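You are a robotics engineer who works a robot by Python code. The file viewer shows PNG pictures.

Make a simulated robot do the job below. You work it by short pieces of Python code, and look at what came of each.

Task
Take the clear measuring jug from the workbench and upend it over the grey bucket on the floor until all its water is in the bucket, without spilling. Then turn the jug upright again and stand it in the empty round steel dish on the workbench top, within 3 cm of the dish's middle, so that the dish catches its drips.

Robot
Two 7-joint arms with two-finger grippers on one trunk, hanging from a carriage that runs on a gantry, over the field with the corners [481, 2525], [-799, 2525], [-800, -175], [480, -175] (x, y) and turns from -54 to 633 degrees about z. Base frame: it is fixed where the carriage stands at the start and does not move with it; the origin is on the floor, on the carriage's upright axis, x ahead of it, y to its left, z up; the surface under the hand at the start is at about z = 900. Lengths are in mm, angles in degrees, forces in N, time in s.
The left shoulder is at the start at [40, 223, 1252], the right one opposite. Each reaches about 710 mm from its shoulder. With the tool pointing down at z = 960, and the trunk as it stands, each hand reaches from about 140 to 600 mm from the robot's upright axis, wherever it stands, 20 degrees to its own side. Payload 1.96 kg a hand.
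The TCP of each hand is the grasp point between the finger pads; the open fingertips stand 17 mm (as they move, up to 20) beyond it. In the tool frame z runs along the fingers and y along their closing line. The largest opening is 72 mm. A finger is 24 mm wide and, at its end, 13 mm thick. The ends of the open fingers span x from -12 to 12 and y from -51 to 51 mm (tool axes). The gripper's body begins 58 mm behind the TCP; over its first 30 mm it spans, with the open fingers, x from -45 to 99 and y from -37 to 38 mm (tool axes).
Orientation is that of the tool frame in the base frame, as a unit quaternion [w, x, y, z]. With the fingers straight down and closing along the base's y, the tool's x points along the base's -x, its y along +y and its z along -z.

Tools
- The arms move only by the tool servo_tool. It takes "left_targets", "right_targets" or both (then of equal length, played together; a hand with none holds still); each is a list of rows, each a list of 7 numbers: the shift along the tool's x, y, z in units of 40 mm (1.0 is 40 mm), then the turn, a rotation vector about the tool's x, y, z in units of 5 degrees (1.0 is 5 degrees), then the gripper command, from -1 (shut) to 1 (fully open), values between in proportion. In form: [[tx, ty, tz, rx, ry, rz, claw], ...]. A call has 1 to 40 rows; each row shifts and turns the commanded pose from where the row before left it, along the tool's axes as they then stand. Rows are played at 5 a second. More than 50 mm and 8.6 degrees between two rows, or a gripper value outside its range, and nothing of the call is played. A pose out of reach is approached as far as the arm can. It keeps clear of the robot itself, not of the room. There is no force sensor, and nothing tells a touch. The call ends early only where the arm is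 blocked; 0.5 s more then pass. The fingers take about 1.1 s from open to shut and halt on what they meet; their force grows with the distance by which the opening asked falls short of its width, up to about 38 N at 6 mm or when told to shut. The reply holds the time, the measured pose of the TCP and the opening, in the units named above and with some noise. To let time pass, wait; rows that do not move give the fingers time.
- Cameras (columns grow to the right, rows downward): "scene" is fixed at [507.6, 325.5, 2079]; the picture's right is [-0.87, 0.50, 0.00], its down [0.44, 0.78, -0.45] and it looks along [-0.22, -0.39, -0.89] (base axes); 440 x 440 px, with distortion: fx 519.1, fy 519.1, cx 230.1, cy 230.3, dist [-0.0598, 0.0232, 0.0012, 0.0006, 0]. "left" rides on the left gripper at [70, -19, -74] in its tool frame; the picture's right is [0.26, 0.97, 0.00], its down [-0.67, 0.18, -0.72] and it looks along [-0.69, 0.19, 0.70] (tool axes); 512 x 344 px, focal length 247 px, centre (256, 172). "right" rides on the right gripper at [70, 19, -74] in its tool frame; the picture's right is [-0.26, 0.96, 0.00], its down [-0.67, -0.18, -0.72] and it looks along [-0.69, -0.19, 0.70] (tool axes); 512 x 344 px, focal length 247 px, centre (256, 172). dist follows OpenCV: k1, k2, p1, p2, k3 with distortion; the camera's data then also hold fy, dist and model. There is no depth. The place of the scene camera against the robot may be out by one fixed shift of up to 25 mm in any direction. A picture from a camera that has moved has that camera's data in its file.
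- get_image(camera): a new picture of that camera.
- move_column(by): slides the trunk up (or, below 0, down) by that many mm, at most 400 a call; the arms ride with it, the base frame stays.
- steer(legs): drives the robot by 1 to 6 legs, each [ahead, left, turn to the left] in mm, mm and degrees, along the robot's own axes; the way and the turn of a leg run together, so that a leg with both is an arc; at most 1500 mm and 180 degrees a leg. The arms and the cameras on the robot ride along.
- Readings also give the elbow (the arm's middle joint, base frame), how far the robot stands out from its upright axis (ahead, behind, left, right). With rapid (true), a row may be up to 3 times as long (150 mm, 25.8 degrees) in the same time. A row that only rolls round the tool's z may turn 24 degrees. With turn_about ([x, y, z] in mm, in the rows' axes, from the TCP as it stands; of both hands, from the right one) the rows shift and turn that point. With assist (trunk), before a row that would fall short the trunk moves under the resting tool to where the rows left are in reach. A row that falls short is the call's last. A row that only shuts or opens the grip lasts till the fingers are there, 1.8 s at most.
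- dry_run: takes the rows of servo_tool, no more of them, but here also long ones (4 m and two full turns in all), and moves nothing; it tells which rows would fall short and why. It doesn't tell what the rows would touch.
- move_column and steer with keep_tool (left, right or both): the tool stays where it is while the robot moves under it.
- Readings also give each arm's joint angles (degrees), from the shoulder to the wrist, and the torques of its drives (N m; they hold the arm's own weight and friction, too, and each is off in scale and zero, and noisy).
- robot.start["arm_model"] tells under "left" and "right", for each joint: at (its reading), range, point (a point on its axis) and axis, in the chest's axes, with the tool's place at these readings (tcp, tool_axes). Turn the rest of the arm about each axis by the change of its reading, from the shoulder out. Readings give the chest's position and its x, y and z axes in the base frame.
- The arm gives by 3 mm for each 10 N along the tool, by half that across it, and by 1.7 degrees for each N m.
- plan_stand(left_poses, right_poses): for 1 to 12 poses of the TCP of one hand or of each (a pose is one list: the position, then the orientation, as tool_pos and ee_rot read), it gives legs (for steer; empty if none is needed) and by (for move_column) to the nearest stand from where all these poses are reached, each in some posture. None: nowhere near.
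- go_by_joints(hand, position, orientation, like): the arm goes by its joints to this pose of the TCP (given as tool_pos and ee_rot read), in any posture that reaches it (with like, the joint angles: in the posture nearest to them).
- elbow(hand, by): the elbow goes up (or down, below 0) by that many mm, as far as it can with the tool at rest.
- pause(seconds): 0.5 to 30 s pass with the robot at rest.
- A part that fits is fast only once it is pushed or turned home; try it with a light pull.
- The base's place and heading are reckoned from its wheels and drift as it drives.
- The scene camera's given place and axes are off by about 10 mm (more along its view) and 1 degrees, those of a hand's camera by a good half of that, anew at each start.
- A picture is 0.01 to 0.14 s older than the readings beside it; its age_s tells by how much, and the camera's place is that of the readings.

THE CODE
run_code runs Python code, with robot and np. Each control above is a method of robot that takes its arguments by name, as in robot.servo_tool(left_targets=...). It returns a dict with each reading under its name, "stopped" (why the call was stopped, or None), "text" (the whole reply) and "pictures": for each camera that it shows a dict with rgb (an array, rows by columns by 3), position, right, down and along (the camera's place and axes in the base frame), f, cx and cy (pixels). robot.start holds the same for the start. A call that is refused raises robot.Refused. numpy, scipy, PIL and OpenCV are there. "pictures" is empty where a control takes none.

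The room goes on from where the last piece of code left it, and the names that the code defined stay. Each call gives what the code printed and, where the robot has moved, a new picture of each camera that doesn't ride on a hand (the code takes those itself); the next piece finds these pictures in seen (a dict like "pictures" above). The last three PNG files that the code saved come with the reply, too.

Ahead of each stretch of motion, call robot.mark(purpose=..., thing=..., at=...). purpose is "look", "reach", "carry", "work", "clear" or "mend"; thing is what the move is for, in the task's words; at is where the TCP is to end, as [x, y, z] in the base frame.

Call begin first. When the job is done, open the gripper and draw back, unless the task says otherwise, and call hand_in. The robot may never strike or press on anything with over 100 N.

Request:
begin()

```text
The code runs in /workdir/runs/start0.
time_s: 0.0
left_tool_pos: [368.2, -0.1, 1166.9]
left_ee_rot: [0.0, 0.0, 1.0, 0.0]
left_gripper_width: 71.8
left_joint angles: [143.4, -6.3, 52.1, 89.8, 43.9, -53.1, 10.2]
left_joint torques: [9.92, 5.16, 2.03, -5.11, 0.02, -0.08, -0.02]
left_elbow: [207.5, 170.5, 1448.9]
right_tool_pos: [243.5, -337.3, 1114.2]
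right_ee_rot: [0.001, -0.001, 1.0, 0.0]
right_gripper_width: 72.1
right_joint angles: [160.7, -11.8, -44.3, 139.7, -25.6, -31.3, -27.1]
right_joint torques: [6.37, -1.64, -1.81, -3.47, 0.04, 0.0, -0.03]
right_elbow: [144.6, -190.2, 1489.7]
trunk travel left (down, up): [-575.0, 265.0]
robot x, y, heading: [-1.3, -0.1, -0.1]
stands out: [413.0, 94.0, 281.0, 389.0]
chest position: [-0.2, 0.7, 1251.6]
chest axes: [[1.0, 0.0, 0.0], [0.0, 1.0, 0.0], [0.0, 0.0, 1.0]]
at 0 s; pictures: scene
```

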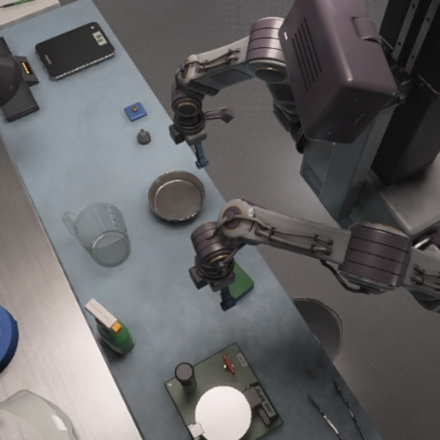

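```python
from PIL import Image
import cv2, json
print(robot.start.keys())
print(robot.start['arm_model'])
print(robot.start['text'])
def save(pic,name,s=2):
    im=Image.fromarray(pic['rgb'].astype('uint8'))
    im=im.resize((int(im.width*s),int(im.height*s)),Image.LANCZOS); im.save(name)
S0=robot.get_image(camera='scene')['pictures']['scene']
L0=robot.get_image(camera='left')['pictures']['left']
R0=robot.get_image(camera='right')['pictures']['right']
save(S0,'s0.png',3);save(L0,'l0.png');save(R0,'r0.png')
for p in (S0,L0,R0): print({k:v for k,v in p.items() if k!='rgb'})
```

```text
dict_keys(['stopped', 'text', 'time_s', 'left_tool_pos', 'left_ee_rot', 'left_gripper_width', 'left_joint angles', 'left_joint torques', 'left_elbow', 'right_tool_pos', 'right_ee_rot', 'right_gripper_width', 'right_joint angles', 'right_joint torques', 'right_elbow', 'trunk travel left (down, up)', 'robot x, y, heading', 'stands out', 'chest position', 'chest axes', 'pictures', 'arm_model'])
{'left': {'at': [143.43, -6.28, 52.12, 89.79, 43.93, -53.12, 10.22], 'range': [[-66.0, 170.0], [-23.0, 147.0], [-147.0, 147.0], [2.0, 144.0], [-84.0, 84.0], [-115.0, 115.0], [-172.0, 172.0]], 'point': [[40.0, 157.9, 0.0], [40.0, 222.7, 0.0], [86.3, 214.1, 62.4], [206.6, 172.4, 196.0], [313.5, 9.3, 130.0], [368.2, -0.6, 88.3], [368.2, -0.6, 33.3]], 'axis': [[0.0, -1.0, 0.0], [-0.8031, 0.0, 0.5959], [-0.5923, 0.1094, -0.7983], [0.6739, 0.6103, -0.4164], [0.5907, -0.1066, 0.7998], [-0.1775, -0.9841, -0.0001], [0.0001, -0.0001, 1.0]], 'slides': [False, False, False, False, False, False, False], 'tcp': [368.1, -0.5, -84.7], 'tool_axes': [[-1.0, 0.0001, 0.0001], [0.0001, 1.0, 0.0001], [-0.0001, 0.0001, -1.0]]}, 'right': {'at': [160.69, -11.78, -44.34, 139.7, -25.64, -31.32, -27.08], 'range': [[-66.0, 170.0],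 [-23.0, 147.0], [-147.0, 147.0], [2.0, 144.0], [-84.0, 84.0], [-115.0, 115.0], [-172.0, 172.0]], 'point': [[40.0, -157.9, 0.0], [40.0, -222.7, 0.0], [65.3, -206.7, 72.2], [144.4, -188.5, 237.9], [210.4, -321.3, 95.2], [242.6, -337.7, 35.9], [242.6, -337.7, -19.1]], 'axis': [[0.0, -1.0, 0.0], [0.9437, 0.0, -0.3307], [0.3237, 0.2042, 0.9239], [0.6113, 0.7001, -0.369], [-0.7601, 0.3898, -0.5199], [-0.4559, -0.89, -0.0007], [0.0005, 0.0006, -1.0]], 'slides': [False, False, False, False, False, False, False], 'tcp': [242.6, -337.6, -137.1], 'tool_axes': [[-1.0, 0.0008, -0.0005], [0.0008, 1.0, 0.0006], [0.0005, 0.0006, -1.0]]}}
time_s: 0.0
left_tool_pos: [368.2, -0.1, 1166.9]
left_ee_rot: [0.0, 0.0, 1.0, 0.0]
left_gripper_width: 71.8
left_joint angles: [143.4, -6.3, 52.1, 89.8, 43.9, -53.1, 10.2]
left_joint torques: [9.92, 5.16, 2.03, -5.11, 0.02, -0.08, -0.02]
left_elbow: [207.5, 170.5, 1448.9]
right_tool_pos: [243.5, -337.3, 1114.2]
right_ee_rot: [0.001, -0.001, 1.0, 0.0]
right_gripper_width: 72.1
right_joint angles: [160.7, -11.8, -44.3, 139.7, -25.6, -31.3, -27.1]
right_joint torques: [6.37, -1.64, -1.81, -3.47, 0.04, 0.0, -0.03]
right_elbow: [144.6, -190.2, 1489.7]
trunk travel left (down, up): [-575.0, 265.0]
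robot x, y, heading: [-1.3, -0.1, -0.1]
stands out: [413.0, 94.0, 281.0, 389.0]
chest position: [-0.2, 0.7, 1251.6]
chest axes: [[1.0, 0.0, 0.0], [0.0, 1.0, 0.0], [0.0, 0.0, 1.0]]
{'position': array([ 507.6,  325.5, 2079. ]), 'right': array([-0.8681,  0.4963,  0.    ]), 'down': array([ 0.4437,  0.7762, -0.448 ]), 'along': array([-0.2223, -0.3889, -0.894 ]), 'f': 519.1, 'cx': 230.1, 'cy': 230.3, 'fy': 519.1, 'dist': array([-0.0598,  0.0232,  0.0012,  0.0006,  0.    ]), 'model': 'radial', 'age_s': 0.033}
{'position': array([ 298. ,  -18.7, 1239.8]), 'right': array([-2.619e-01,  9.651e-01, -3.000e-04]), 'down': array([0.6746, 0.1832, 0.7151]), 'along': array([ 0.6902,  0.1871, -0.699 ]), 'f': 246.8, 'cx': 256.0, 'cy': 172.0, 'age_s': 0.024}
{'position': array([ 171.7, -318.7, 1188.1]), 'right': array([2.636e-01, 9.647e-01, 4.000e-04]), 'down': array([ 0.6739, -0.1844,  0.7154]), 'along': array([ 0.6902, -0.1884, -0.6987]), 'f': 246.8, 'cx': 256.0, 'cy': 172.0, 'age_s': 0.045}
at 0 s; pictures: s0.png, l0.png, r0.png
```

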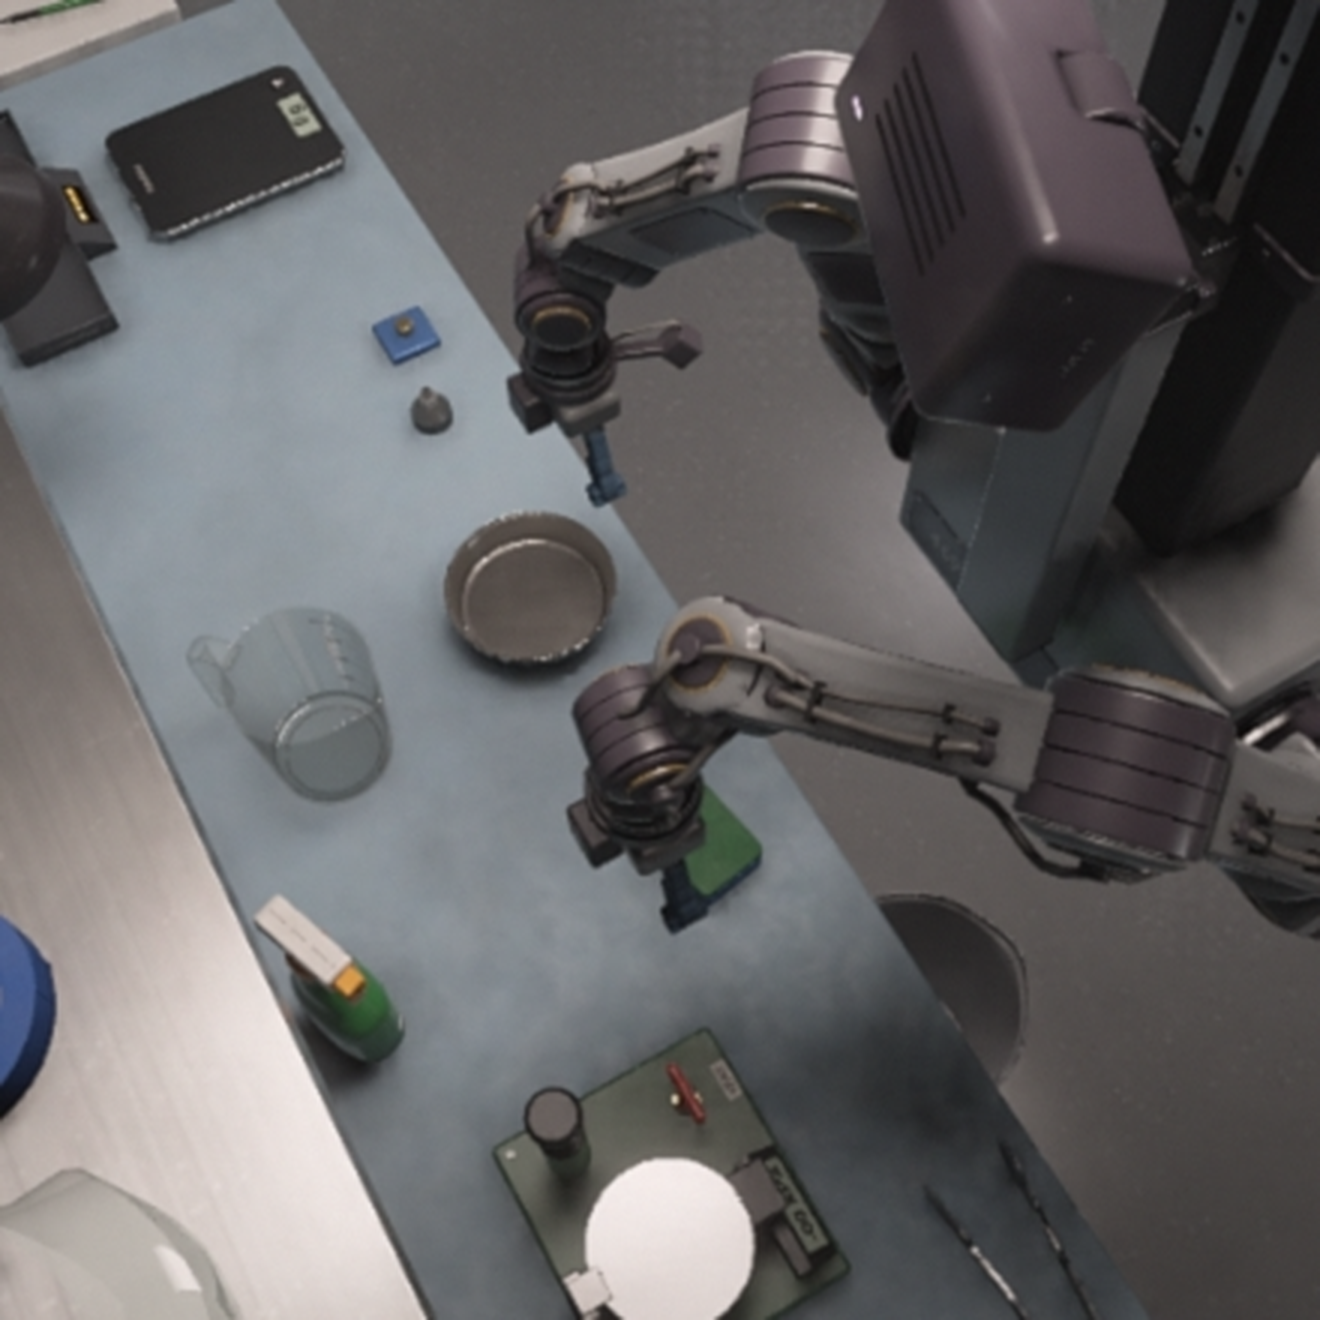

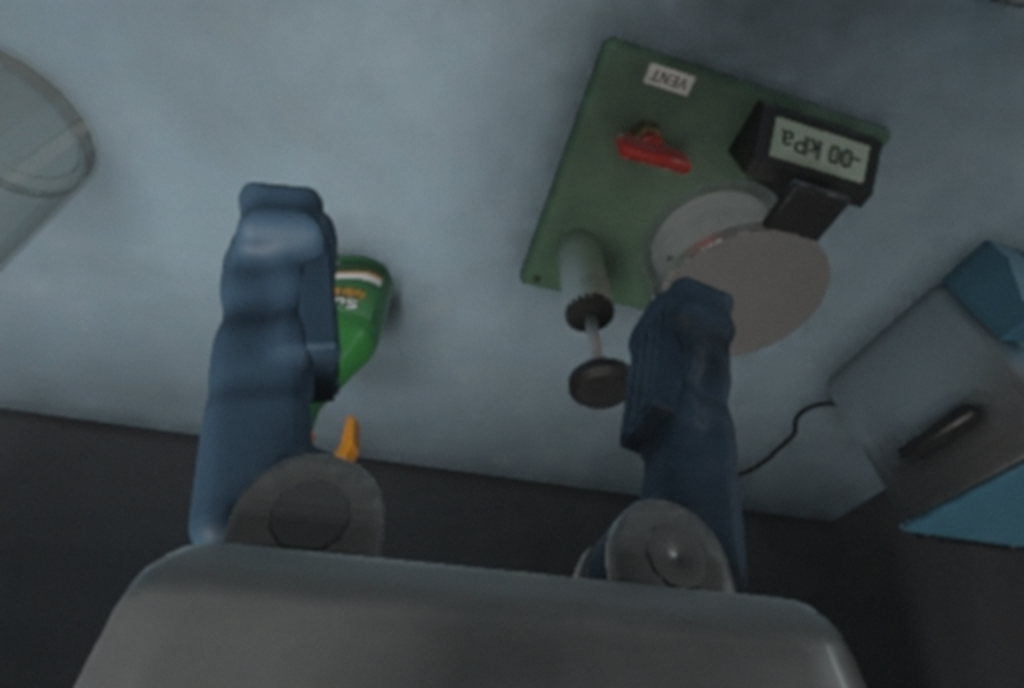

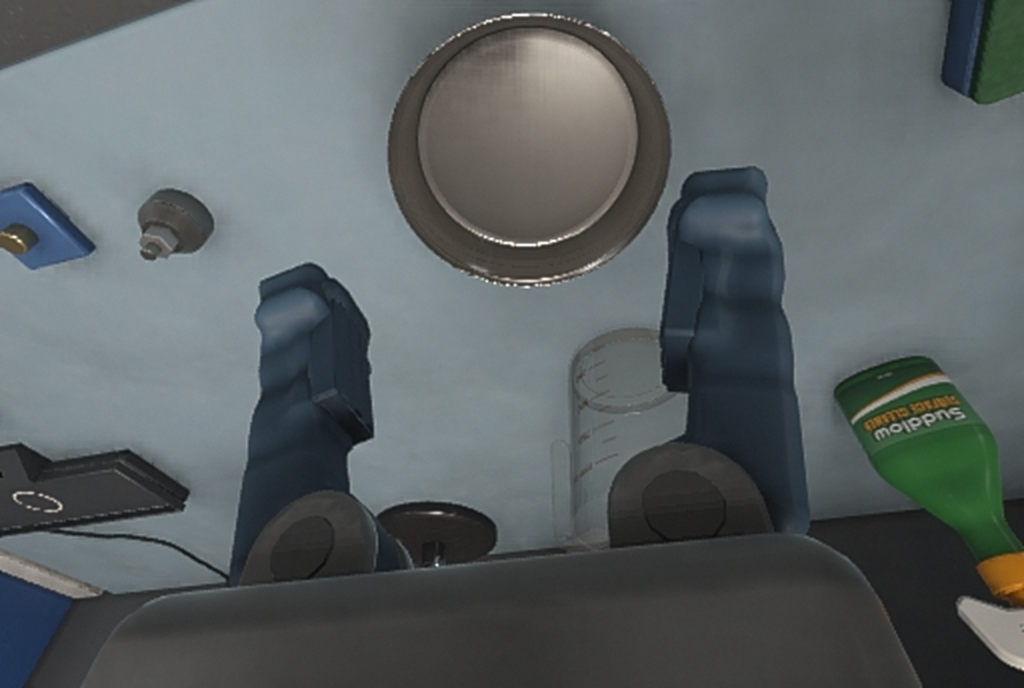

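```python
from scipy.spatial.transform import Rotation as Rot
def ray(p,u,v):
    if 'dist' in p:
        K=np.array([[p['f'],0,p['cx']],[0,p['fy'],p['cy']],[0,0,1]])
        x,y=cv2.undistortPoints(np.array([[[u,v]]],float),K,np.array(p['dist']))[0,0]
    else: x,y=(u-p['cx'])/p['f'],(v-p['cy'])/p['f']
    d=x*np.array(p['right'])+y*np.array(p['down'])+np.array(p['along']); return d/np.linalg.norm(d)
def atz(p,u,v,z):
    d=ray(p,u,v); o=np.array(p['position']); return o+d*(z-o[2])/d[2]
def proj(p,P):
    P=np.atleast_2d(P)-np.array(p['position'])
    x=P@p['right']/(P@p['along']); y=P@p['down']/(P@p['along'])
    if 'dist' in p:
        k1,k2,p1,p2,k3=p['dist']; r2=x*x+y*y; s=1+k1*r2+k2*r2*r2
        x,y=x*s+2*p1*x*y+p2*(r2+2*x*x), y*s+p1*(r2+2*y*y)+2*p2*x*y
    return np.stack([x*p['f']+p['cx'],y*p['f']+p['cy']],1)
def tri(*obs):
    A=np.zeros((3,3));b=np.zeros(3)
    for p,u,v in obs:
        d=ray(p,u,v);M=np.eye(3)-np.outer(d,d);A+=M;b+=M@p['position']
    X=np.linalg.solve(A,b)
    return X,[float(np.linalg.norm((np.eye(3)-np.outer(ray(p,u,v),ray(p,u,v)))@(X-p['position']))) for p,u,v in obs]
def crop(p,box,s,name,gain=None):
    a=p['rgb'].astype(float) if isinstance(p,dict) else p.astype(float)
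    a=a[box[1]:box[3],box[0]:box[2]]
    if gain:
        lo,hi=np.percentile(a,gain[0]),np.percentile(a,gain[1]); a=(a-lo)/(hi-lo)*255
    im=Image.fromarray(np.clip(a,0,255).astype('uint8')); im=im.resize((im.width*s,im.height*s),Image.BICUBIC); im.save(name)
def avg(cam,n=8):
    ps=[robot.get_image(camera=cam)['pictures'][cam] for i in range(n)]
    p=dict(ps[-1]); p['rgb']=np.mean([q['rgb'].astype(float) for q in ps],0)
    for k in ('position','right','down','along'): p[k]=np.mean([q[k] for q in ps],0)
    return p
S0=avg('scene');R0=avg('right');L0=avg('left')
crop(S0,(50,185,150,285),10,'a.png',(0.5,99.5))
crop(R0,(255,145,375,295),7,'b.png',(0.5,99.8))
crop(S0,(270,280,370,380),10,'c.png',(0.5,99.5))
for n,(u,v) in dict(dishbot=(533/3,598/3),jugbot=(331/3,744/3),edge1=(275/3,0),edge2=(1150/3,1318/3),back1=(0,390/3),back2=(430/3,1318/3),spray=(370/3,1030/3)).items(): print(n,atz(S0,u,v,900))
print('dish R',atz(R0,528/2,136/2,900))
print(tri((S0,533/3,598/3),(R0,528/2,136/2)))
print(tri((S0,403/3,324/3),(R0,13/2,238/2)))
print(tri((S0,427/3,388/3),(R0,149/2,252/2)))
print(tri((S0,707/3,1029/3),(L0,609/2,40/2)))
print(tri((S0,494/3,1150/3),(L0,522/2,276/2)))
print(tri((S0,553/3,1113/3),(L0,600/2,385/2)))
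```

```text
dishbot [ 288.69907819 -334.47147711  900.        ]
jugbot [ 499.62801269 -293.37943514  900.        ]
edge1 [  188.78330327 -1163.65881803   900.        ]
edge2 [178.10055242 408.3180833  900.        ]
back1 [ 626.12198403 -792.61909568  900.        ]
back2 [622.33488225 153.24026831 900.        ]
spray [572.0542938  -56.89488807 900.        ]
dish R [ 291.17626502 -341.57866219  900.        ]
(array([ 289.96691768, -339.22008971,  897.03705577]), [3.3786542186528967, 3.3786542186529354])
(array([ 259.74118205, -655.7055665 ,  925.47322815]), [6.558061261785071, 6.558061261785356])
(array([ 278.45956799, -558.24084345,  948.68052206]), [6.449099272366218, 6.449099272366068])
(array([355.6138305 ,  65.00530205, 904.16216973]), [10.095389317432431, 10.095389317432444])
(array([534.81567423,  64.16485896, 911.62302467]), [10.349625496785691, 10.349625496785713])
(array([ 488.57037377,   94.4444314 , 1058.63177438]), [10.053063474810493, 10.053063474810468])
at 0 s; pictures: a.png, b.png, c.png
```

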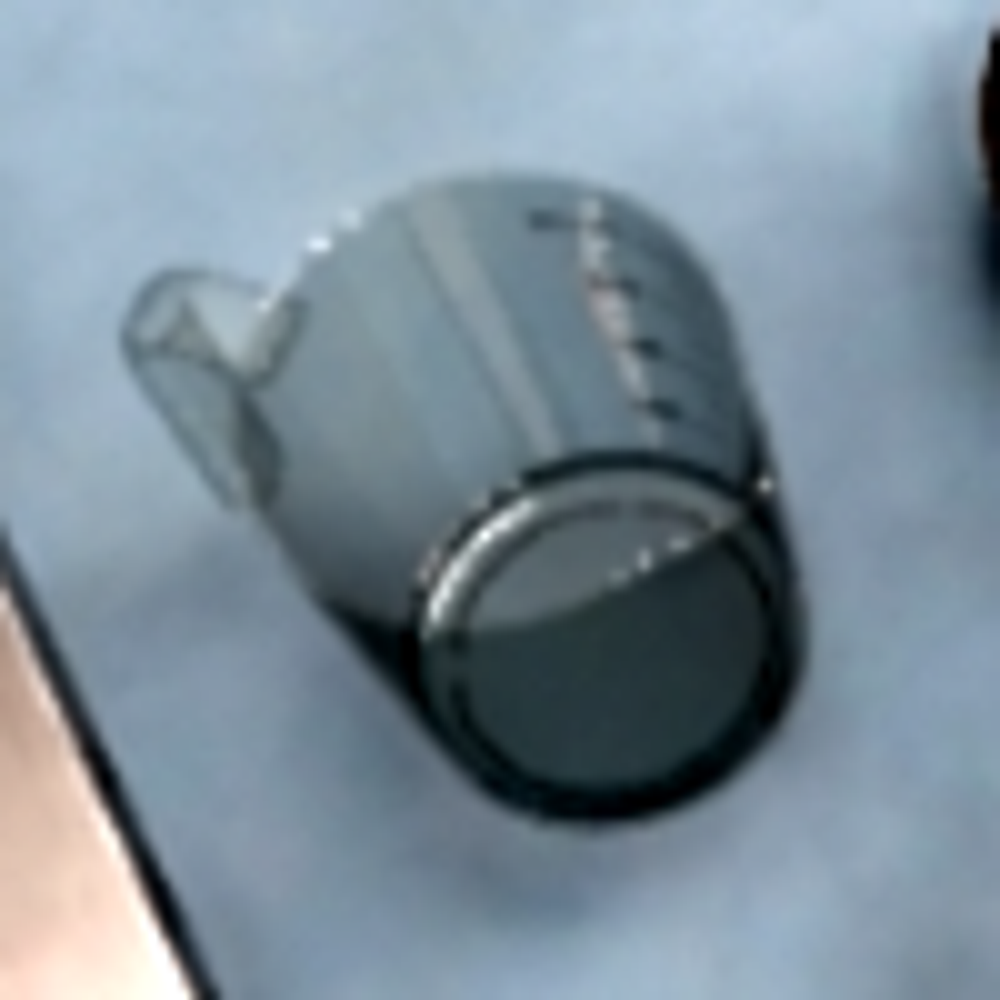

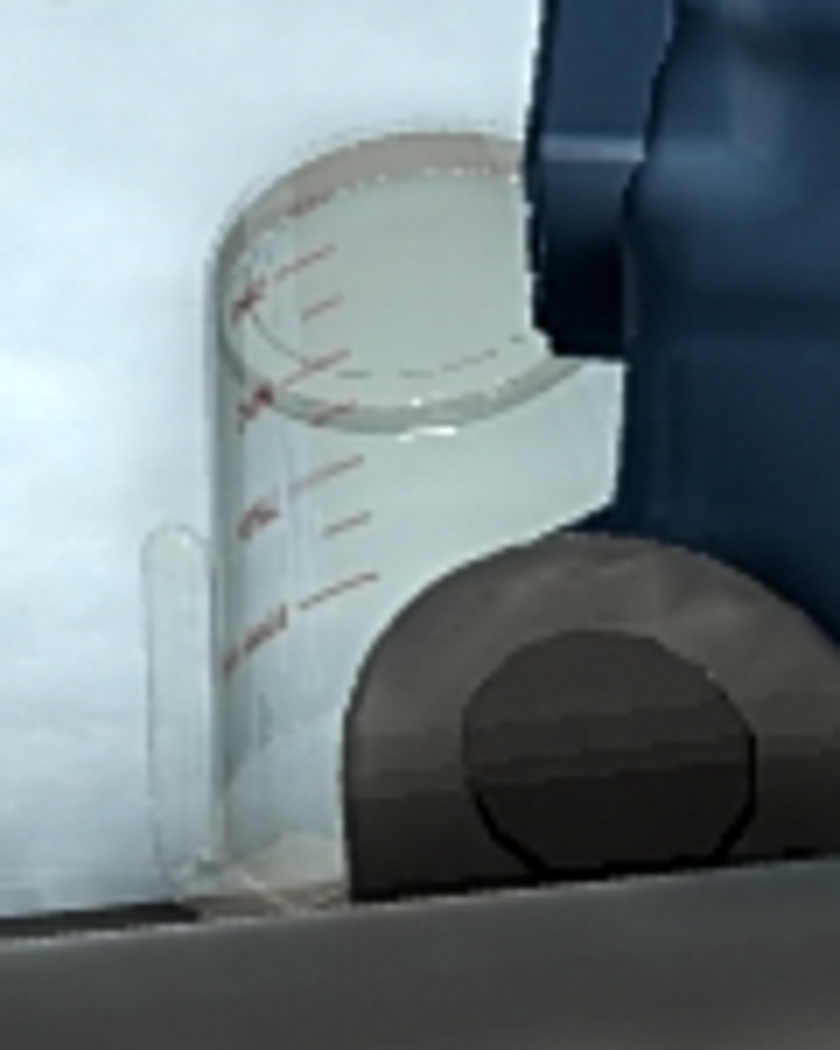

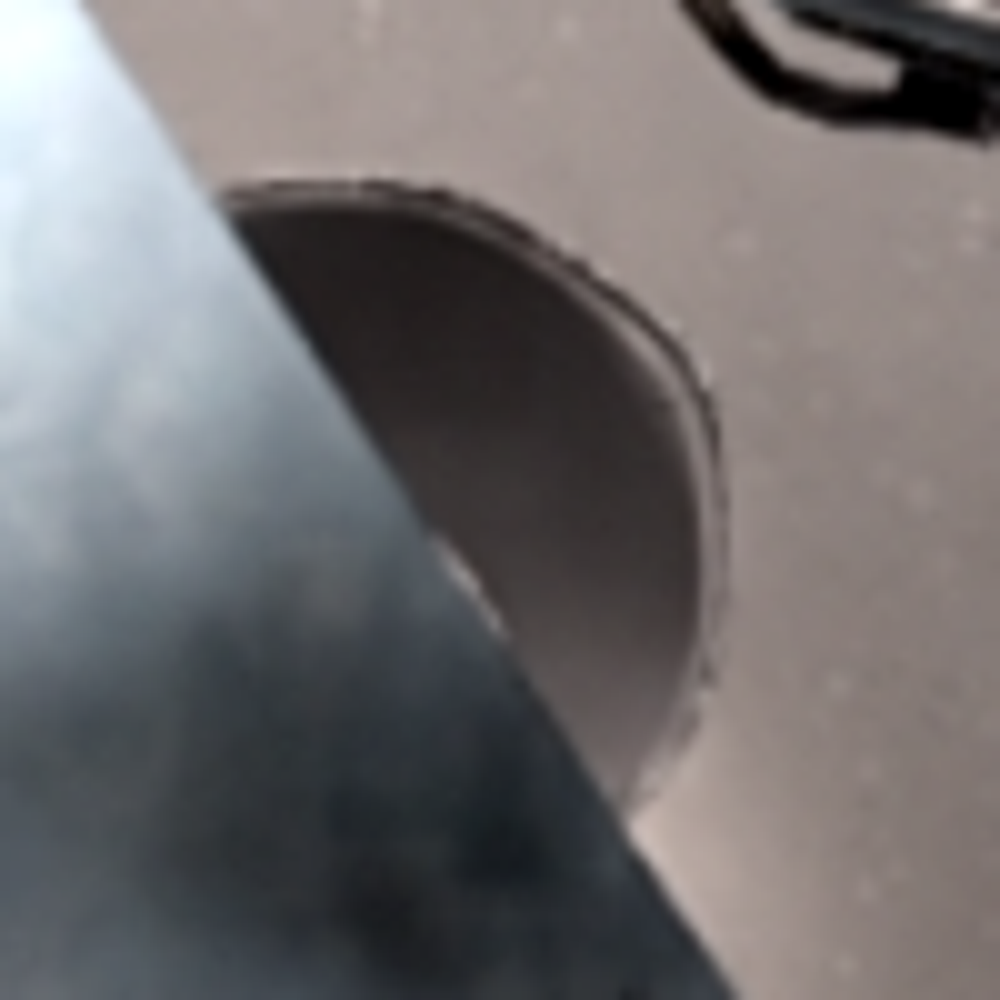

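```python
from scipy.optimize import least_squares
def circ(p,pts,z):
    P=np.array([atz(p,u,v,z)[:2] for u,v in pts])
    r=least_squares(lambda c:np.hypot(*(P-c[:2]).T)-c[2],[*P.mean(0),50]); return r.x.round(1),np.abs(r.fun).max().round(1)
def cv(pts,box,s): return [((x+0.5)/s+box[0]-0.5,(y+0.5)/s+box[1]-0.5) for x,y in pts]
bk=cv([(230,198),(350,188),(450,200),(550,255),(650,330),(705,420),(718,550),(700,700),(645,800)],(270,280),10)
for z in (200,250,300,350,400): print('bucket',z,circ(S0,bk,z))
rim=cv([(500,172),(400,195),(320,245),(265,310),(600,183),(680,235),(730,320),(755,420),(650,565),(550,608),(440,632),(340,610),(270,500)],(50,185),10)
for z in (1020,1040,1060,1080): print('rim',z,circ(S0,rim,z))
bot=cv([(600,825),(500,795),(720,785),(790,710),(808,640),(440,735)],(50,185),10)
print('bot',circ(S0,bot,900))
wat=cv([(630,455),(520,480),(440,560),(415,660),(750,490),(795,600)],(50,185),10)
for z in (910,920,930): print('wat',z,circ(S0,wat,z))
for z in (1020,1040,1060): print('handle',z,atz(S0,*cv([(150,310)],(50,185),10)[0],z),atz(S0,*cv([(280,335)],(50,185),10)[0],z))
print(tri((S0,*cv([(240,490)],(50,185),10)[0]),(R0,*cv([(175,530)],(255,145),7)[0])))
print(tri((S0,*cv([(155,320)],(50,185),10)[0]),(R0,*cv([(190,890)],(255,145),7)[0])))
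dr=[(528/2,14/2),(389/2,150/2),(670/2,145/2),(530/2,287/2),(430/2,245/2),(630/2,240/2),(430/2,55/2),(630/2,50/2)]
db=[(528/2,27/2),(419/2,135/2),(638/2,135/2),(530/2,246/2)]
ds=[(530/3,511/3),(444/3,585/3),(616/3,585/3),(530/3,663/3)]
for z in (920,930,940,950):print('dish rim',z,circ(R0,dr,z),circ(S0,ds,z))
print('dish bot',circ(R0,db,902))
crop(L0,(0,0,120,150),6,'a.png',(0.5,99.5))
crop(S0,(0,0,220,440),3,'b.png',(0.5,99.5))
```

```text
bucket 200 (array([ 10. ,  14.9, 136.8]), np.float64(3.8))
bucket 250 (array([ 23.3,  23.1, 133.2]), np.float64(3.7))
bucket 300 (array([ 36.5,  31.4, 129.5]), np.float64(3.6))
bucket 350 (array([ 49.7,  39.7, 125.9]), np.float64(3.5))
bucket 400 (array([ 63. ,  47.9, 122.2]), np.float64(3.4))
rim 1020 (array([ 499.2, -299.6,   59.2]), np.float64(4.1))
rim 1040 (array([ 499.4, -287.7,   58.1]), np.float64(4.1))
rim 1060 (array([ 499.5, -275.9,   57. ]), np.float64(4.0))
rim 1080 (array([ 499.7, -264.1,   55.8]), np.float64(3.9))
bot (array([ 498.9, -289.4,   48.1]), np.float64(0.5))
wat 910 (array([ 498.6, -291. ,   47.6]), np.float64(1.5))
wat 920 (array([ 498.7, -285.8,   47.2]), np.float64(1.4))
wat 930 (array([ 498.7, -280.5,   46.8]), np.float64(1.4))
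handle 1020 [ 560.06118285 -360.19565709 1020.        ] [ 536.00254528 -338.77941372 1020.        ]
handle 1040 [ 559.07041452 -347.24578632 1040.        ] [ 535.46614216 -326.23400458 1040.        ]
handle 1060 [ 558.0796462  -334.29591555 1060.        ] [ 534.92973904 -313.68859545 1060.        ]
(array([ 565.99186391, -373.51071835,  922.66140629]), [8.42913696674348, 8.42913696674343])
(array([ 561.47823757, -372.319357  , 1019.53944127]), [12.570909362772472, 12.570909362772339])
dish rim 920 (array([ 305.7, -345. ,   79.7]), np.float64(2.0)) (array([ 288.8, -336.1,   75.2]), np.float64(0.9))
dish rim 930 (array([ 300.7, -344. ,   76.7]), np.float64(1.9)) (array([ 290.7, -330.4,   74.5]), np.float64(0.9))
dish rim 940 (array([ 295.7, -343.1,   73.7]), np.float64(1.9)) (array([ 292.6, -324.7,   73.9]), np.float64(0.8))
dish rim 950 (array([ 290.7, -342.1,   70.7]), np.float64(1.8)) (array([ 294.5, -319. ,   73.3]), np.float64(0.8))
dish bot (array([ 300.8, -344. ,   64.8]), np.float64(0.5))
at 0 s; pictures: a.png, b.png
```

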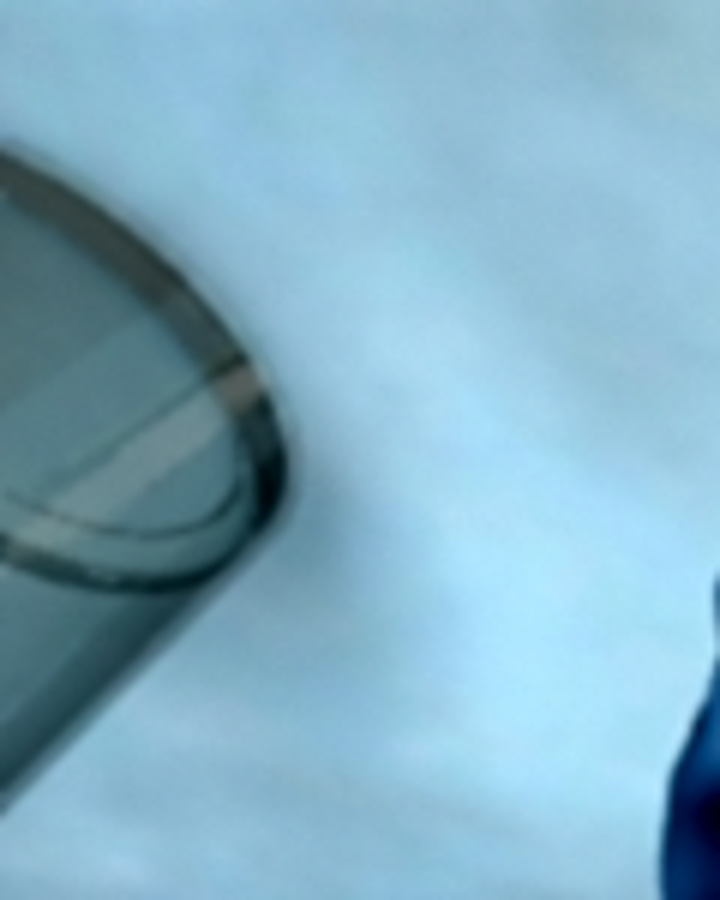

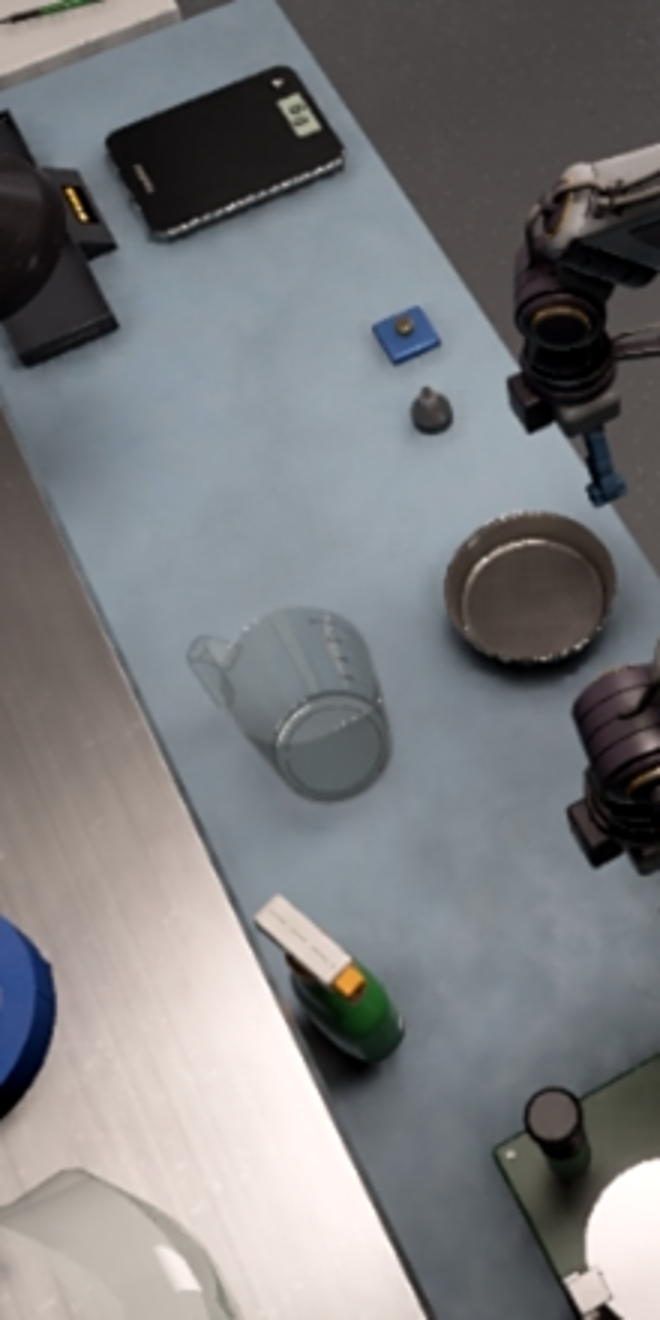

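```python
AM=robot.start['arm_model']
def fk(hand,q,allp=False):
    m=AM[hand]; R=np.eye(3); t=np.zeros(3); pts=[]
    for i in range(7):
        p=np.array(m['point'][i]); a=np.array(m['axis'][i]); a=a/np.linalg.norm(a)
        pts.append(R@p+t)
        Ri=Rot.from_rotvec(a*np.radians(q[i]-m['at'][i])).as_matrix()
        t=R@(p-Ri@p)+t; R=R@Ri
    P=R@np.array(m['tcp'])+t; RR=R@np.array(m['tool_axes']).T
    return (P,RR,np.array(pts)) if allp else (P,RR)
def Rz(a): return Rot.from_euler('z',a,degrees=True).as_matrix()
def ik(hand,P,R,q0,w=0.02):
    rg=np.array(AM[hand]['range'])
    def f(q):
        p,r=fk(hand,q); return np.r_[p-P,Rot.from_matrix(r@R.T).as_rotvec()*300,w*(q-q0)]
    s=least_squares(f,np.clip(q0,rg[:,0]+2.1,rg[:,1]-2.1),bounds=(rg[:,0]+2,rg[:,1]-2)); return s.x,np.linalg.norm(s.fun[:6])
def toolR(yaw,pitch):
    # tool z heads along yaw, pitched down; camera (tool +x) below
    c,s=np.cos(np.radians(pitch)),np.sin(np.radians(pitch))
    z=np.array([c,0,-s]); x=np.array([-s,0,-c]); y=np.cross(z,x)
    return Rz(yaw)@np.stack([x,y,z],1)
def quat(R):
    q=Rot.from_matrix(R).as_quat(); return [q[3],q[0],q[1],q[2]]
def q2R(q): return Rot.from_quat([q[1],q[2],q[3],q[0]]).as_matrix()
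print('zero pose',fk('right',np.zeros(7),True))
jb=cv([(430,122),(320,150),(240,205),(208,270),(520,130)],(255,145),7)
print('jug bottom R',[atz(R0,u,v,900).round(0) for u,v in jb],circ(R0,jb,900))
jw=cv([(222,330),(280,400),(400,433),(500,410),(575,370)],(255,145),7)
for z in (910,915,920): print('water R',z,circ(R0,jw,z))
jl=cv([(0,135),(120,205),(220,305),(280,400),(295,470)],(0,0),6)
print('jug bottom L',circ(L0,jl,900))
print('bench back',atz(L0,0,204,900),atz(L0,415,260,900),atz(R0,500,251,900),atz(R0,60,296,900))
print('bench front',atz(R0,0,34,900),atz(R0,95,0,900))
q0=np.array(robot.start['right_joint angles'])
np.set_printoptions(precision=1,suppress=True,linewidth=150)
for base in ([0,0],[0,-165],[60,-165]):
  for pitch in (20,30,40):
    ch=np.array([*base,1252.])
    q,e=ik('right',np.array([565,-380,990])-ch,toolR(39,pitch),q0)
    print(base,pitch,q,round(e,1),fk('right',q,True)[2][3]+ch)
```

```text
zero pose (array([  39.91909282, -222.57057895, -706.93342087]), array([[-1.00000044e+00,  6.74823684e-05,  6.04647952e-05],
       [ 6.71904136e-05,  1.00000049e+00,  1.32474163e-04],
       [-6.09359030e-05,  1.32078269e-04, -1.00000029e+00]]), array([[  40.        , -157.9       ,    0.        ],
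       [  40.        , -222.7       ,    0.        ],
       [  39.99827132, -222.65569573,  -78.15963174],
       [  12.19997599, -222.68240291, -260.56520749],
       [  39.94002217, -222.62811309, -464.49072549],
       [  39.97708558, -222.58074563, -533.93340964],
       [  39.97097935, -222.61536767, -588.93339841]]))
jug bottom R [array([ 460., -297.,  900.]), array([ 462., -323.,  900.]), array([ 475., -344.,  900.]), array([ 496., -356.,  900.]), array([ 468., -278.,  900.])] (array([ 510.5, -306.3,   51.6]), np.float64(0.2))
water R 910 (array([ 514.1, -306. ,   49.2]), np.float64(1.4))
water R 915 (array([ 508. , -306.2,   48.3]), np.float64(1.4))
water R 920 (array([ 501.8, -306.4,   47.5]), np.float64(1.4))
jug bottom L (array([ 512.2, -309.6,   50.4]), np.float64(0.5))
bench back [ 886.41730841 -461.8208922   900.        ] [880.89650192 650.00410622 900.        ] [887.8096664  114.90421837 900.        ] [  866.92226309 -1207.13223665   900.        ]
bench front [ 182.17351115 -603.34445799  900.        ] [ 183.38860765 -484.50801947  900.        ]
[0, 0] 20 [ 66.4  46.   62.   30.8 -38.1 -43.7 -72.1] 0.1 [ 216.9 -392.9 1160.4]
[0, 0] 30 [ 79.8  44.8  35.2  35.8 -41.3 -36.  -60.6] 0.1 [ 229.  -395.  1194.9]
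[0, 0] 40 [ 89.6  40.8  17.9  39.3 -39.3 -34.2 -54. ] 0.1 [ 242.7 -386.4 1224.2]
[0, -165] 20 [ 94.9  18.4  -7.3  63.9 -59.9  17.2 -47.2] 0.0 [ 287.6 -473.4 1245.3]
[0, -165] 30 [101.6  14.7 -10.4  69.  -51.8  11.4 -42.2] 0.0 [ 291.1 -458.8 1275.7]
[0, -165] 40 [106.1  10.7 -12.2  70.5 -44.6   3.6 -36.4] 0.0 [ 292.5 -441.8 1296.6]
[60, -165] 20 [100.9  22.1  -8.9  85.1 -66.2  20.5 -64.5] 0.0 [ 340.6 -489.9 1270.4]
[60, -165] 30 [108.2  16.5 -13.1  89.7 -57.   17.8 -56.3] 0.0 [ 344.  -467.9 1303.8]
[60, -165] 40 [113.4  10.5 -15.6  91.6 -48.4  12.5 -47.5] 0.0 [ 344.5 -442.4 1328.7]
at 0 s; pictures: none, as the robot has not moved
```

```python
for z in (0,500,700,900):
    print(z,[atz(S0,u,v,z)[:2].round(0) for u,v in ((439,0),(439,110),(439,220),(439,330),(439,439))])
for z in (1030,1040,1050): print('spout',atz(S0,*cv([(770,485)],(50,185),10)[0],z))
# finger profile in tool frame
Rr=q2R(robot.start['right_ee_rot']); Pr=np.array(robot.start['right_tool_pos'])
def totool(p,P,R):
    q=dict(p); q['position']=R.T@(np.array(p['position'])-P)
    for k in ('right','down','along'): q[k]=R.T@np.array(p[k])
    return q
RT=totool(R0,Pr,Rr); print({k:v for k,v in RT.items() if k!='rgb'})
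ys=np.arange(-70,70,0.2); zs=np.arange(30,-60,-0.2)
Y,Z=np.meshgrid(ys,zs); P=np.stack([np.full(Y.size,12.),Y.ravel(),Z.ravel()],1)
uv=proj(RT,P).astype('float32')
im=cv2.remap(np.clip(R0['rgb']*1.5,0,255).astype('uint8'),uv[:,0].reshape(Y.shape),uv[:,1].reshape(Y.shape),cv2.INTER_CUBIC)
for y in range(-70,70,10): cv2.line(im,(int((y+70)*5),0),(int((y+70)*5),449),(255,255,0) if y else (255,0,0),1)
for z in range(-50,30,10): cv2.line(im,(0,int((30-z)*5)),(699,int((30-z)*5)),(255,255,0) if z else (255,0,0),1)
Image.fromarray(im).resize((1400,900)).save('a.png')
```

```text
0 [array([-1837., -1290.]), array([-1285.,  -647.]), array([-864., -152.]), array([-529.,  248.]), array([-257.,  578.])]
500 [array([-1273.,  -901.]), array([-854., -413.]), array([-534.,  -37.]), array([-280.,  266.]), array([-73., 517.])]
700 [array([-1048.,  -746.]), array([-681., -320.]), array([-402.,    9.]), array([-180.,  274.]), array([  0., 493.])]
900 [array([-822., -591.]), array([-509., -226.]), array([-270.,   55.]), array([-80., 281.]), array([ 74., 469.])]
spout [ 453.4 -241.  1030. ]
spout [ 453.9 -235.6 1040. ]
spout [ 454.4 -230.2 1050. ]
{'position': array([ 71.6,  18.7, -74. ]), 'right': array([-0.3,  1. ,  0. ]), 'down': array([-0.7, -0.2, -0.7]), 'along': array([-0.7, -0.2,  0.7]), 'f': 246.8, 'cx': 256.0, 'cy': 172.0, 'age_s': 0.045}
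at 0 s; pictures: a.png
```

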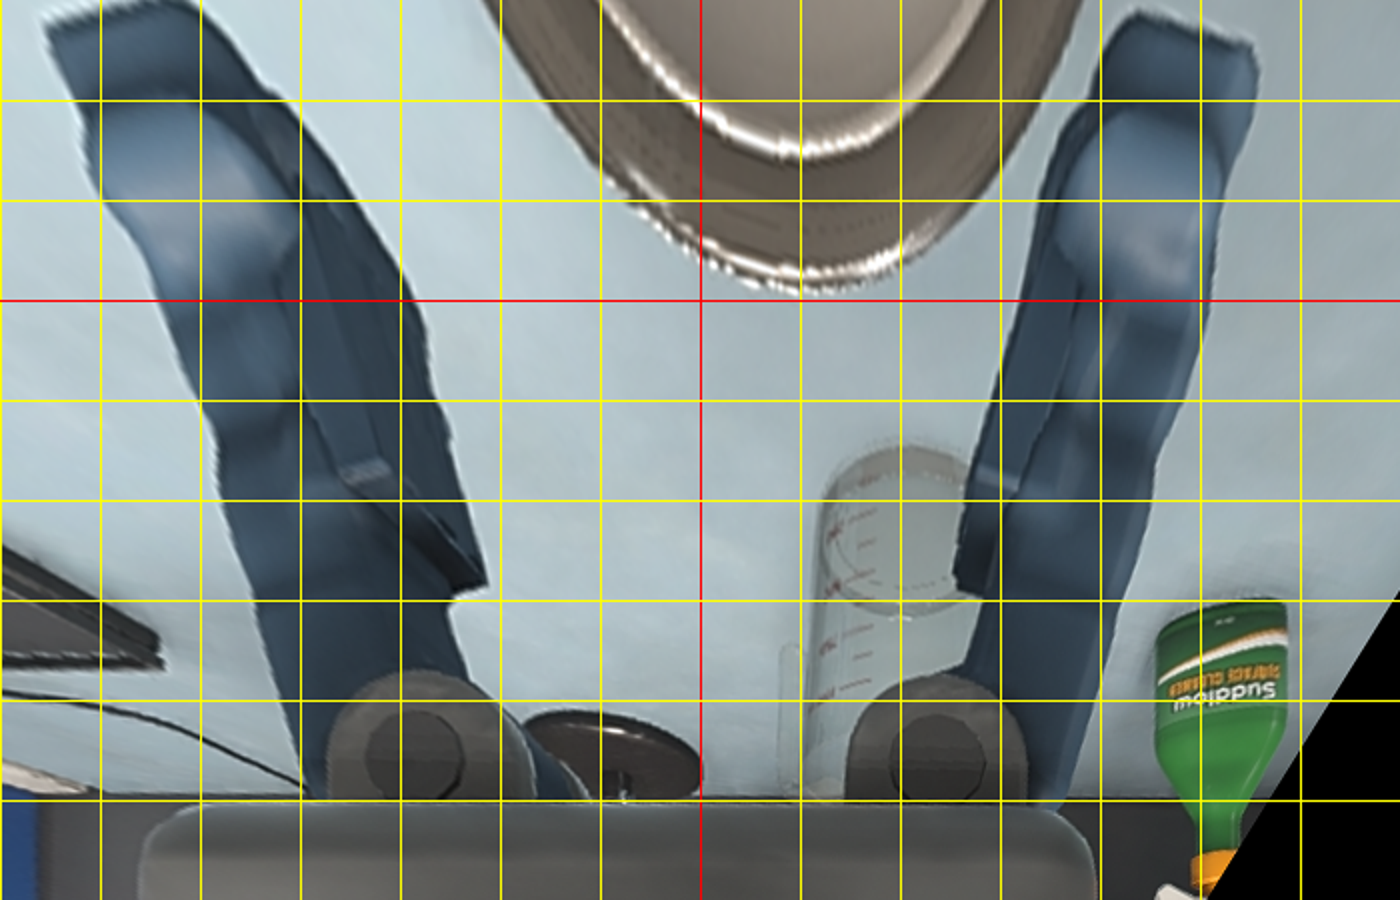

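```python
for (x,y) in ((175,560),(178,700),(182,830)):
    d=ray(R0,*cv([(x,y)],(255,145),7)[0]); print('R az',np.degrees(np.arctan2(d[1],d[0])), R0['position']+d*(574-R0['position'][0])/d[0])
for (x,y) in ((160,350),(200,420),(240,480)):
    d=ray(S0,*cv([(x,y)],(50,185),10)[0]); print('S',S0['position']+d*(-363-S0['position'][1])/d[1])
d=ray(R0,*cv([(175,522)],(255,145),7)[0]); print('bar tip',R0['position']+d*(574-R0['position'][0])/d[0])
def Rt(a): return Rot.from_euler('z',a,degrees=True).as_matrix()
def upR(yaw,pitch): return toolR(yaw,pitch)@Rt(180)
JC=np.array([510,-307,900.]); BAR=np.array([574,-381,988.])
def chain(hand,poses,q,ch,head=0,pr=1):
    out=[]
    for i,(P,R) in enumerate(poses):
        Rh=Rz(head); q,e=ik(hand,Rh.T@(P-ch),Rh.T@R,q,w=0.05); out.append(q)
        if i%pr==0 or i==len(poses)-1: print(i,P,q,round(e,1),'elbow',Rh@fk(hand,q,True)[2][3]+ch)
    return q
P0=np.array(robot.start['right_tool_pos'])+[30,-150,0]
for pitch in (15,):
    Rg=upR(41,pitch); PG=BAR-90*Rg[:,2]
    poses=[(P0+(PG-P0)*s,toolR(41*s,90-(90-pitch)*s)@Rt(180*s)) for s in np.linspace(0,1,11)]+[(BAR,Rg)]
    qg=chain('right',poses,q0,np.array([30,-150,1252.]),pr=2)
    # pour
    yaw=30; Rp=upR(yaw,pitch); f=Rz(yaw)@[1,0,0]; l=Rz(yaw)@[0,1,0]
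    lip=l*160+[0,0,50]
    for ch in ([-400,150,700],[-380,60,700]):
        print('pour',ch)
        poses=[]
        for th in range(0,181,15):
            Q=Rot.from_rotvec(-f*np.radians(th)).as_matrix()
            L=np.array([35,30,400.])+(-30*l if th<100 else -l*(30+30*(th-100)/80))+[0,0,max(0,90-th)*1.0]
            poses.append((L-Q@lip,Q@Rp))
        chain('right',poses,qg,np.array(ch,float),pr=2)
```

```text
R az -8.967612275116872 [ 574.  -382.2  932.2]
R az -9.24739950964467 [ 574.  -384.2  973.2]
R az -9.43733245433999 [ 574.  -385.6 1007. ]
S [ 563.  -363.   998.2]
S [ 563.5 -363.   962.1]
S [ 562.7 -363.   928.5]
bar tip [ 574.  -381.4  920.2]
0 [ 273.5 -487.3 1114.2] [160.5 -11.7 -44.1 139.6 -25.6 -31.2 -26.9] 0.0 elbow [ 175.3 -338.6 1489.5]
2 [ 320.5 -477.4 1093.6] [158.4  -4.4 -40.4 140.  -28.1 -12.5   1.4] 0.0 elbow [ 185.9 -370.7 1487. ]
4 [ 367.5 -467.6 1073. ] [153.2   8.9 -36.9 136.8 -32.3   3.5  24.1] 0.0 elbow [ 204.7 -429.5 1469.5]
6 [ 414.4 -457.7 1052.5] [145.2  27.1 -30.8 128.  -39.   10.6  42.5] 0.0 elbow [ 218.3 -503.9 1423.7]
8 [ 461.4 -447.9 1031.9] [130.7  44.8 -16.8 112.2 -46.1   5.6  64.2] 0.0 elbow [ 223.1 -562.  1348.8]
10 [ 508.4 -438.  1011.3] [101.5  51.5   9.2  86.5 -57.6  -6.7  99. ] 0.1 elbow [ 237.7 -574.  1258. ]
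11 [ 574. -381.  988.] [ 88.5  38.1  21.9  69.  -52.6  -1.8 108.5] 0.0 elbow [ 280.8 -525.2 1220.6]
pour [-400, 150, 700]
0 [ 130.  -134.5  440. ] [ 92.9  45.5  18.7  78.4 -51.7   6.3 105.2] 0.0 elbow [-170.  -252.4  683.4]
2 [ 131.8 -137.6  496.7] [109.4  44.5   8.1  92.5 -50.3  18.6  76.1] 0.0 elbow [-173.1 -252.6  736.7]
4 [ 111.7 -102.8  543.6] [117.8  39.8   3.  108.1 -57.7  35.2  39.6] 0.0 elbow [-169.2 -238.4  769.3]
6 [ 75.  -39.3 560. ] [105.9  35.7  13.1 118.  -82.   47.1 -19.5] 0.1 elbow [-145.6 -219.8  732.9]
8 [ 35.4  29.3 563.6] [ 67.1  42.8  58.7 123.4 -82.   34.3 -87.6] 0.1 elbow [-174.7 -232.4  606.2]
10 [  2.6  86.1 523.3] [  49.4   33.2   66.8  114.6  -82.    19.4 -123.8] 0.0 elbow [-191.  -193.9  540.5]
12 [-15.  116.6 450. ] [  43.2   25.4   61.5   94.2  -81.8    8.6 -140.8] 0.0 elbow [-201.4 -162.4  511.7]
pour [-380, 60, 700]
0 [ 130.  -134.5  440. ] [ 94.4  39.   21.4  93.2 -49.6  21.3  96.5] 0.0 elbow [-129.7 -318.8  690.1]
2 [ 131.8 -137.6  496.7] [108.   37.2  14.5 105.1 -49.1  34.3  68.9] 0.0 elbow [-130.2 -314.7  739.7]
4 [ 111.7 -102.8  543.6] [112.8  29.1  12.  116.  -61.1  52.1  31.9] 0.1 elbow [-117.  -284.3  764.4]
6 [ 75.  -39.3 560. ] [ 79.   34.8  50.7 120.2 -82.   51.2 -51.5] 0.3 elbow [-121.4 -293.9  639.6]
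8 [ 35.4  29.3 563.6] [  47.3   24.1   79.7  118.8  -82.    34.2 -110.5] 0.1 elbow [-160.4 -244.2  527.4]
10 [  2.6  86.1 523.3] [  40.7   14.6   74.3  105.8  -82.    21.1 -135.7] 0.0 elbow [-176.9 -202.5  498.8]
12 [-15.  116.6 450. ] [  37.1    9.1   66.3   84.5  -80.1   11.7 -148.1] 0.0 elbow [-191.4 -178.5  484.8]
at 0 s; pictures: none, as the robot has not moved
```

```python
robot.mark(purpose='reach',thing='clear measuring jug',at=[574,-383,982])
r=robot.steer(legs=[[30,-140,0]]); print(r['text'])
def pose(r,hand='right'): return np.array(r[hand+'_tool_pos']),q2R(r[hand+'_ee_rot'])
def mkrows(P,R,poses,claws):
    rows=[]
    for (P2,R2),c in zip(poses,claws):
        rows.append([*map(float,R.T@(P2-P)/40),*map(float,np.degrees(Rot.from_matrix(R.T@R2).as_rotvec())/5),float(c)]); P,R=P2,R2
    a=np.array(rows); print('rows',len(rows),'max step',np.linalg.norm(a[:,:3],axis=1).max()*40,np.linalg.norm(a[:,3:6],axis=1).max()*5)
    return rows
def ease(n,k=0.25):
    t=(np.arange(n)+0.5)/n; v=np.minimum(1,np.minimum(t,1-t)/k); v=np.sin(v*np.pi/2); return np.cumsum(v)/v.sum()
def claw(w): return w/36-1
P,R=pose(r)
BAR=np.array([574,-383,982.]); Rg=upR(40,15); PG=BAR-85*Rg[:,2]
ss=ease(28,0.2)
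poses=[(P+(PG-P)*s,toolR(40*s,90-75*s)@Rt(180*s)) for s in ss]
rows=mkrows(P,R,poses,[claw(72-36*s) for s in ss])
print(robot.dry_run(right_targets=rows)['text'])
```

```text
time_s: 1.6
left_tool_pos: [400.3, -136.7, 1167.7]
left_ee_rot: [0.0, 0.001, 1.0, 0.0]
left_gripper_width: 71.8
left_joint angles: [143.4, -6.3, 52.1, 89.8, 43.9, -53.1, 10.2]
left_joint torques: [9.51, 5.25, 2.09, -5.2, 0.0, -0.11, -0.02]
left_elbow: [238.3, 35.5, 1449.7]
right_tool_pos: [272.5, -474.5, 1114.6]
right_ee_rot: [0.001, 0.0, 1.0, 0.0]
right_gripper_width: 72.1
right_joint angles: [160.7, -11.8, -44.3, 139.7, -25.6, -31.3, -27.1]
right_joint torques: [6.43, -2.06, -1.86, -3.43, 0.02, 0.03, 0.0]
right_elbow: [175.5, -327.6, 1490.1]
trunk travel left (down, up): [-575.0, 265.0]
robot x, y, heading: [32.8, -135.6, -0.1]
stands out: [413.0, 94.0, 280.0, 389.0]
chest position: [31.1, -136.5, 1251.3]
chest axes: [[1.0, -0.0014, 0.0], [0.0014, 1.0, -0.0001], [0.0, 0.0001, 1.0]]
rows 28 max step 11.097184726636707 7.617951365683843
every row is in reach
at 2 s; pictures: scene
```

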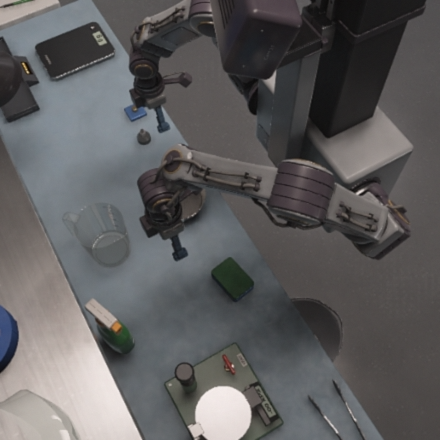

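```python
L1=avg('left',6); R1=avg('right',6); S1=avg('scene',6)
robot.mark(purpose='reach',thing='clear measuring jug',at=[574,-383,982])
r=robot.servo_tool(right_targets=rows); print(r['text'])
R2=avg('right',8)
crop(L1,(0,0,512,344),2,'a.png',(0.5,99.8)); crop(R1,(0,0,512,344),2,'b.png',(0.5,99.8)); crop(R2,(0,0,512,344),3,'c.png',(0.5,99.8))
```

```text
time_s: 7.9
left_tool_pos: [400.4, -137.1, 1167.6]
left_ee_rot: [0.0, 0.001, 1.0, 0.0]
left_gripper_width: 71.8
left_joint angles: [143.4, -6.3, 52.1, 89.8, 43.9, -53.1, 10.2]
left_joint torques: [9.8, 5.52, 2.13, -5.15, -0.03, -0.07, -0.01]
left_elbow: [238.3, 35.5, 1449.7]
right_tool_pos: [511.5, -435.9, 1004.6]
right_ee_rot: [-0.209, 0.746, 0.272, 0.571]
right_gripper_width: 36.7
right_joint angles: [98.4, 54.5, 14.1, 84.3, -54.9, -9.2, 98.2]
right_joint torques: [10.59, -1.65, 3.89, -1.77, -1.94, 0.15, -0.05]
right_elbow: [226.7, -566.7, 1246.7]
right joints allow a turn about the tool's z of: [90.0, -280.0]
trunk travel left (down, up): [-575.0, 265.0]
robot x, y, heading: [32.9, -136.1, -0.1]
stands out: [518.0, 94.0, 281.0, 498.0]
chest position: [31.1, -136.9, 1251.3]
chest axes: [[1.0, -0.0014, 0.0], [0.0014, 1.0, 0.0], [0.0, 0.0, 1.0]]
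at 8 s; pictures: scene, a.png, b.png, c.png
```

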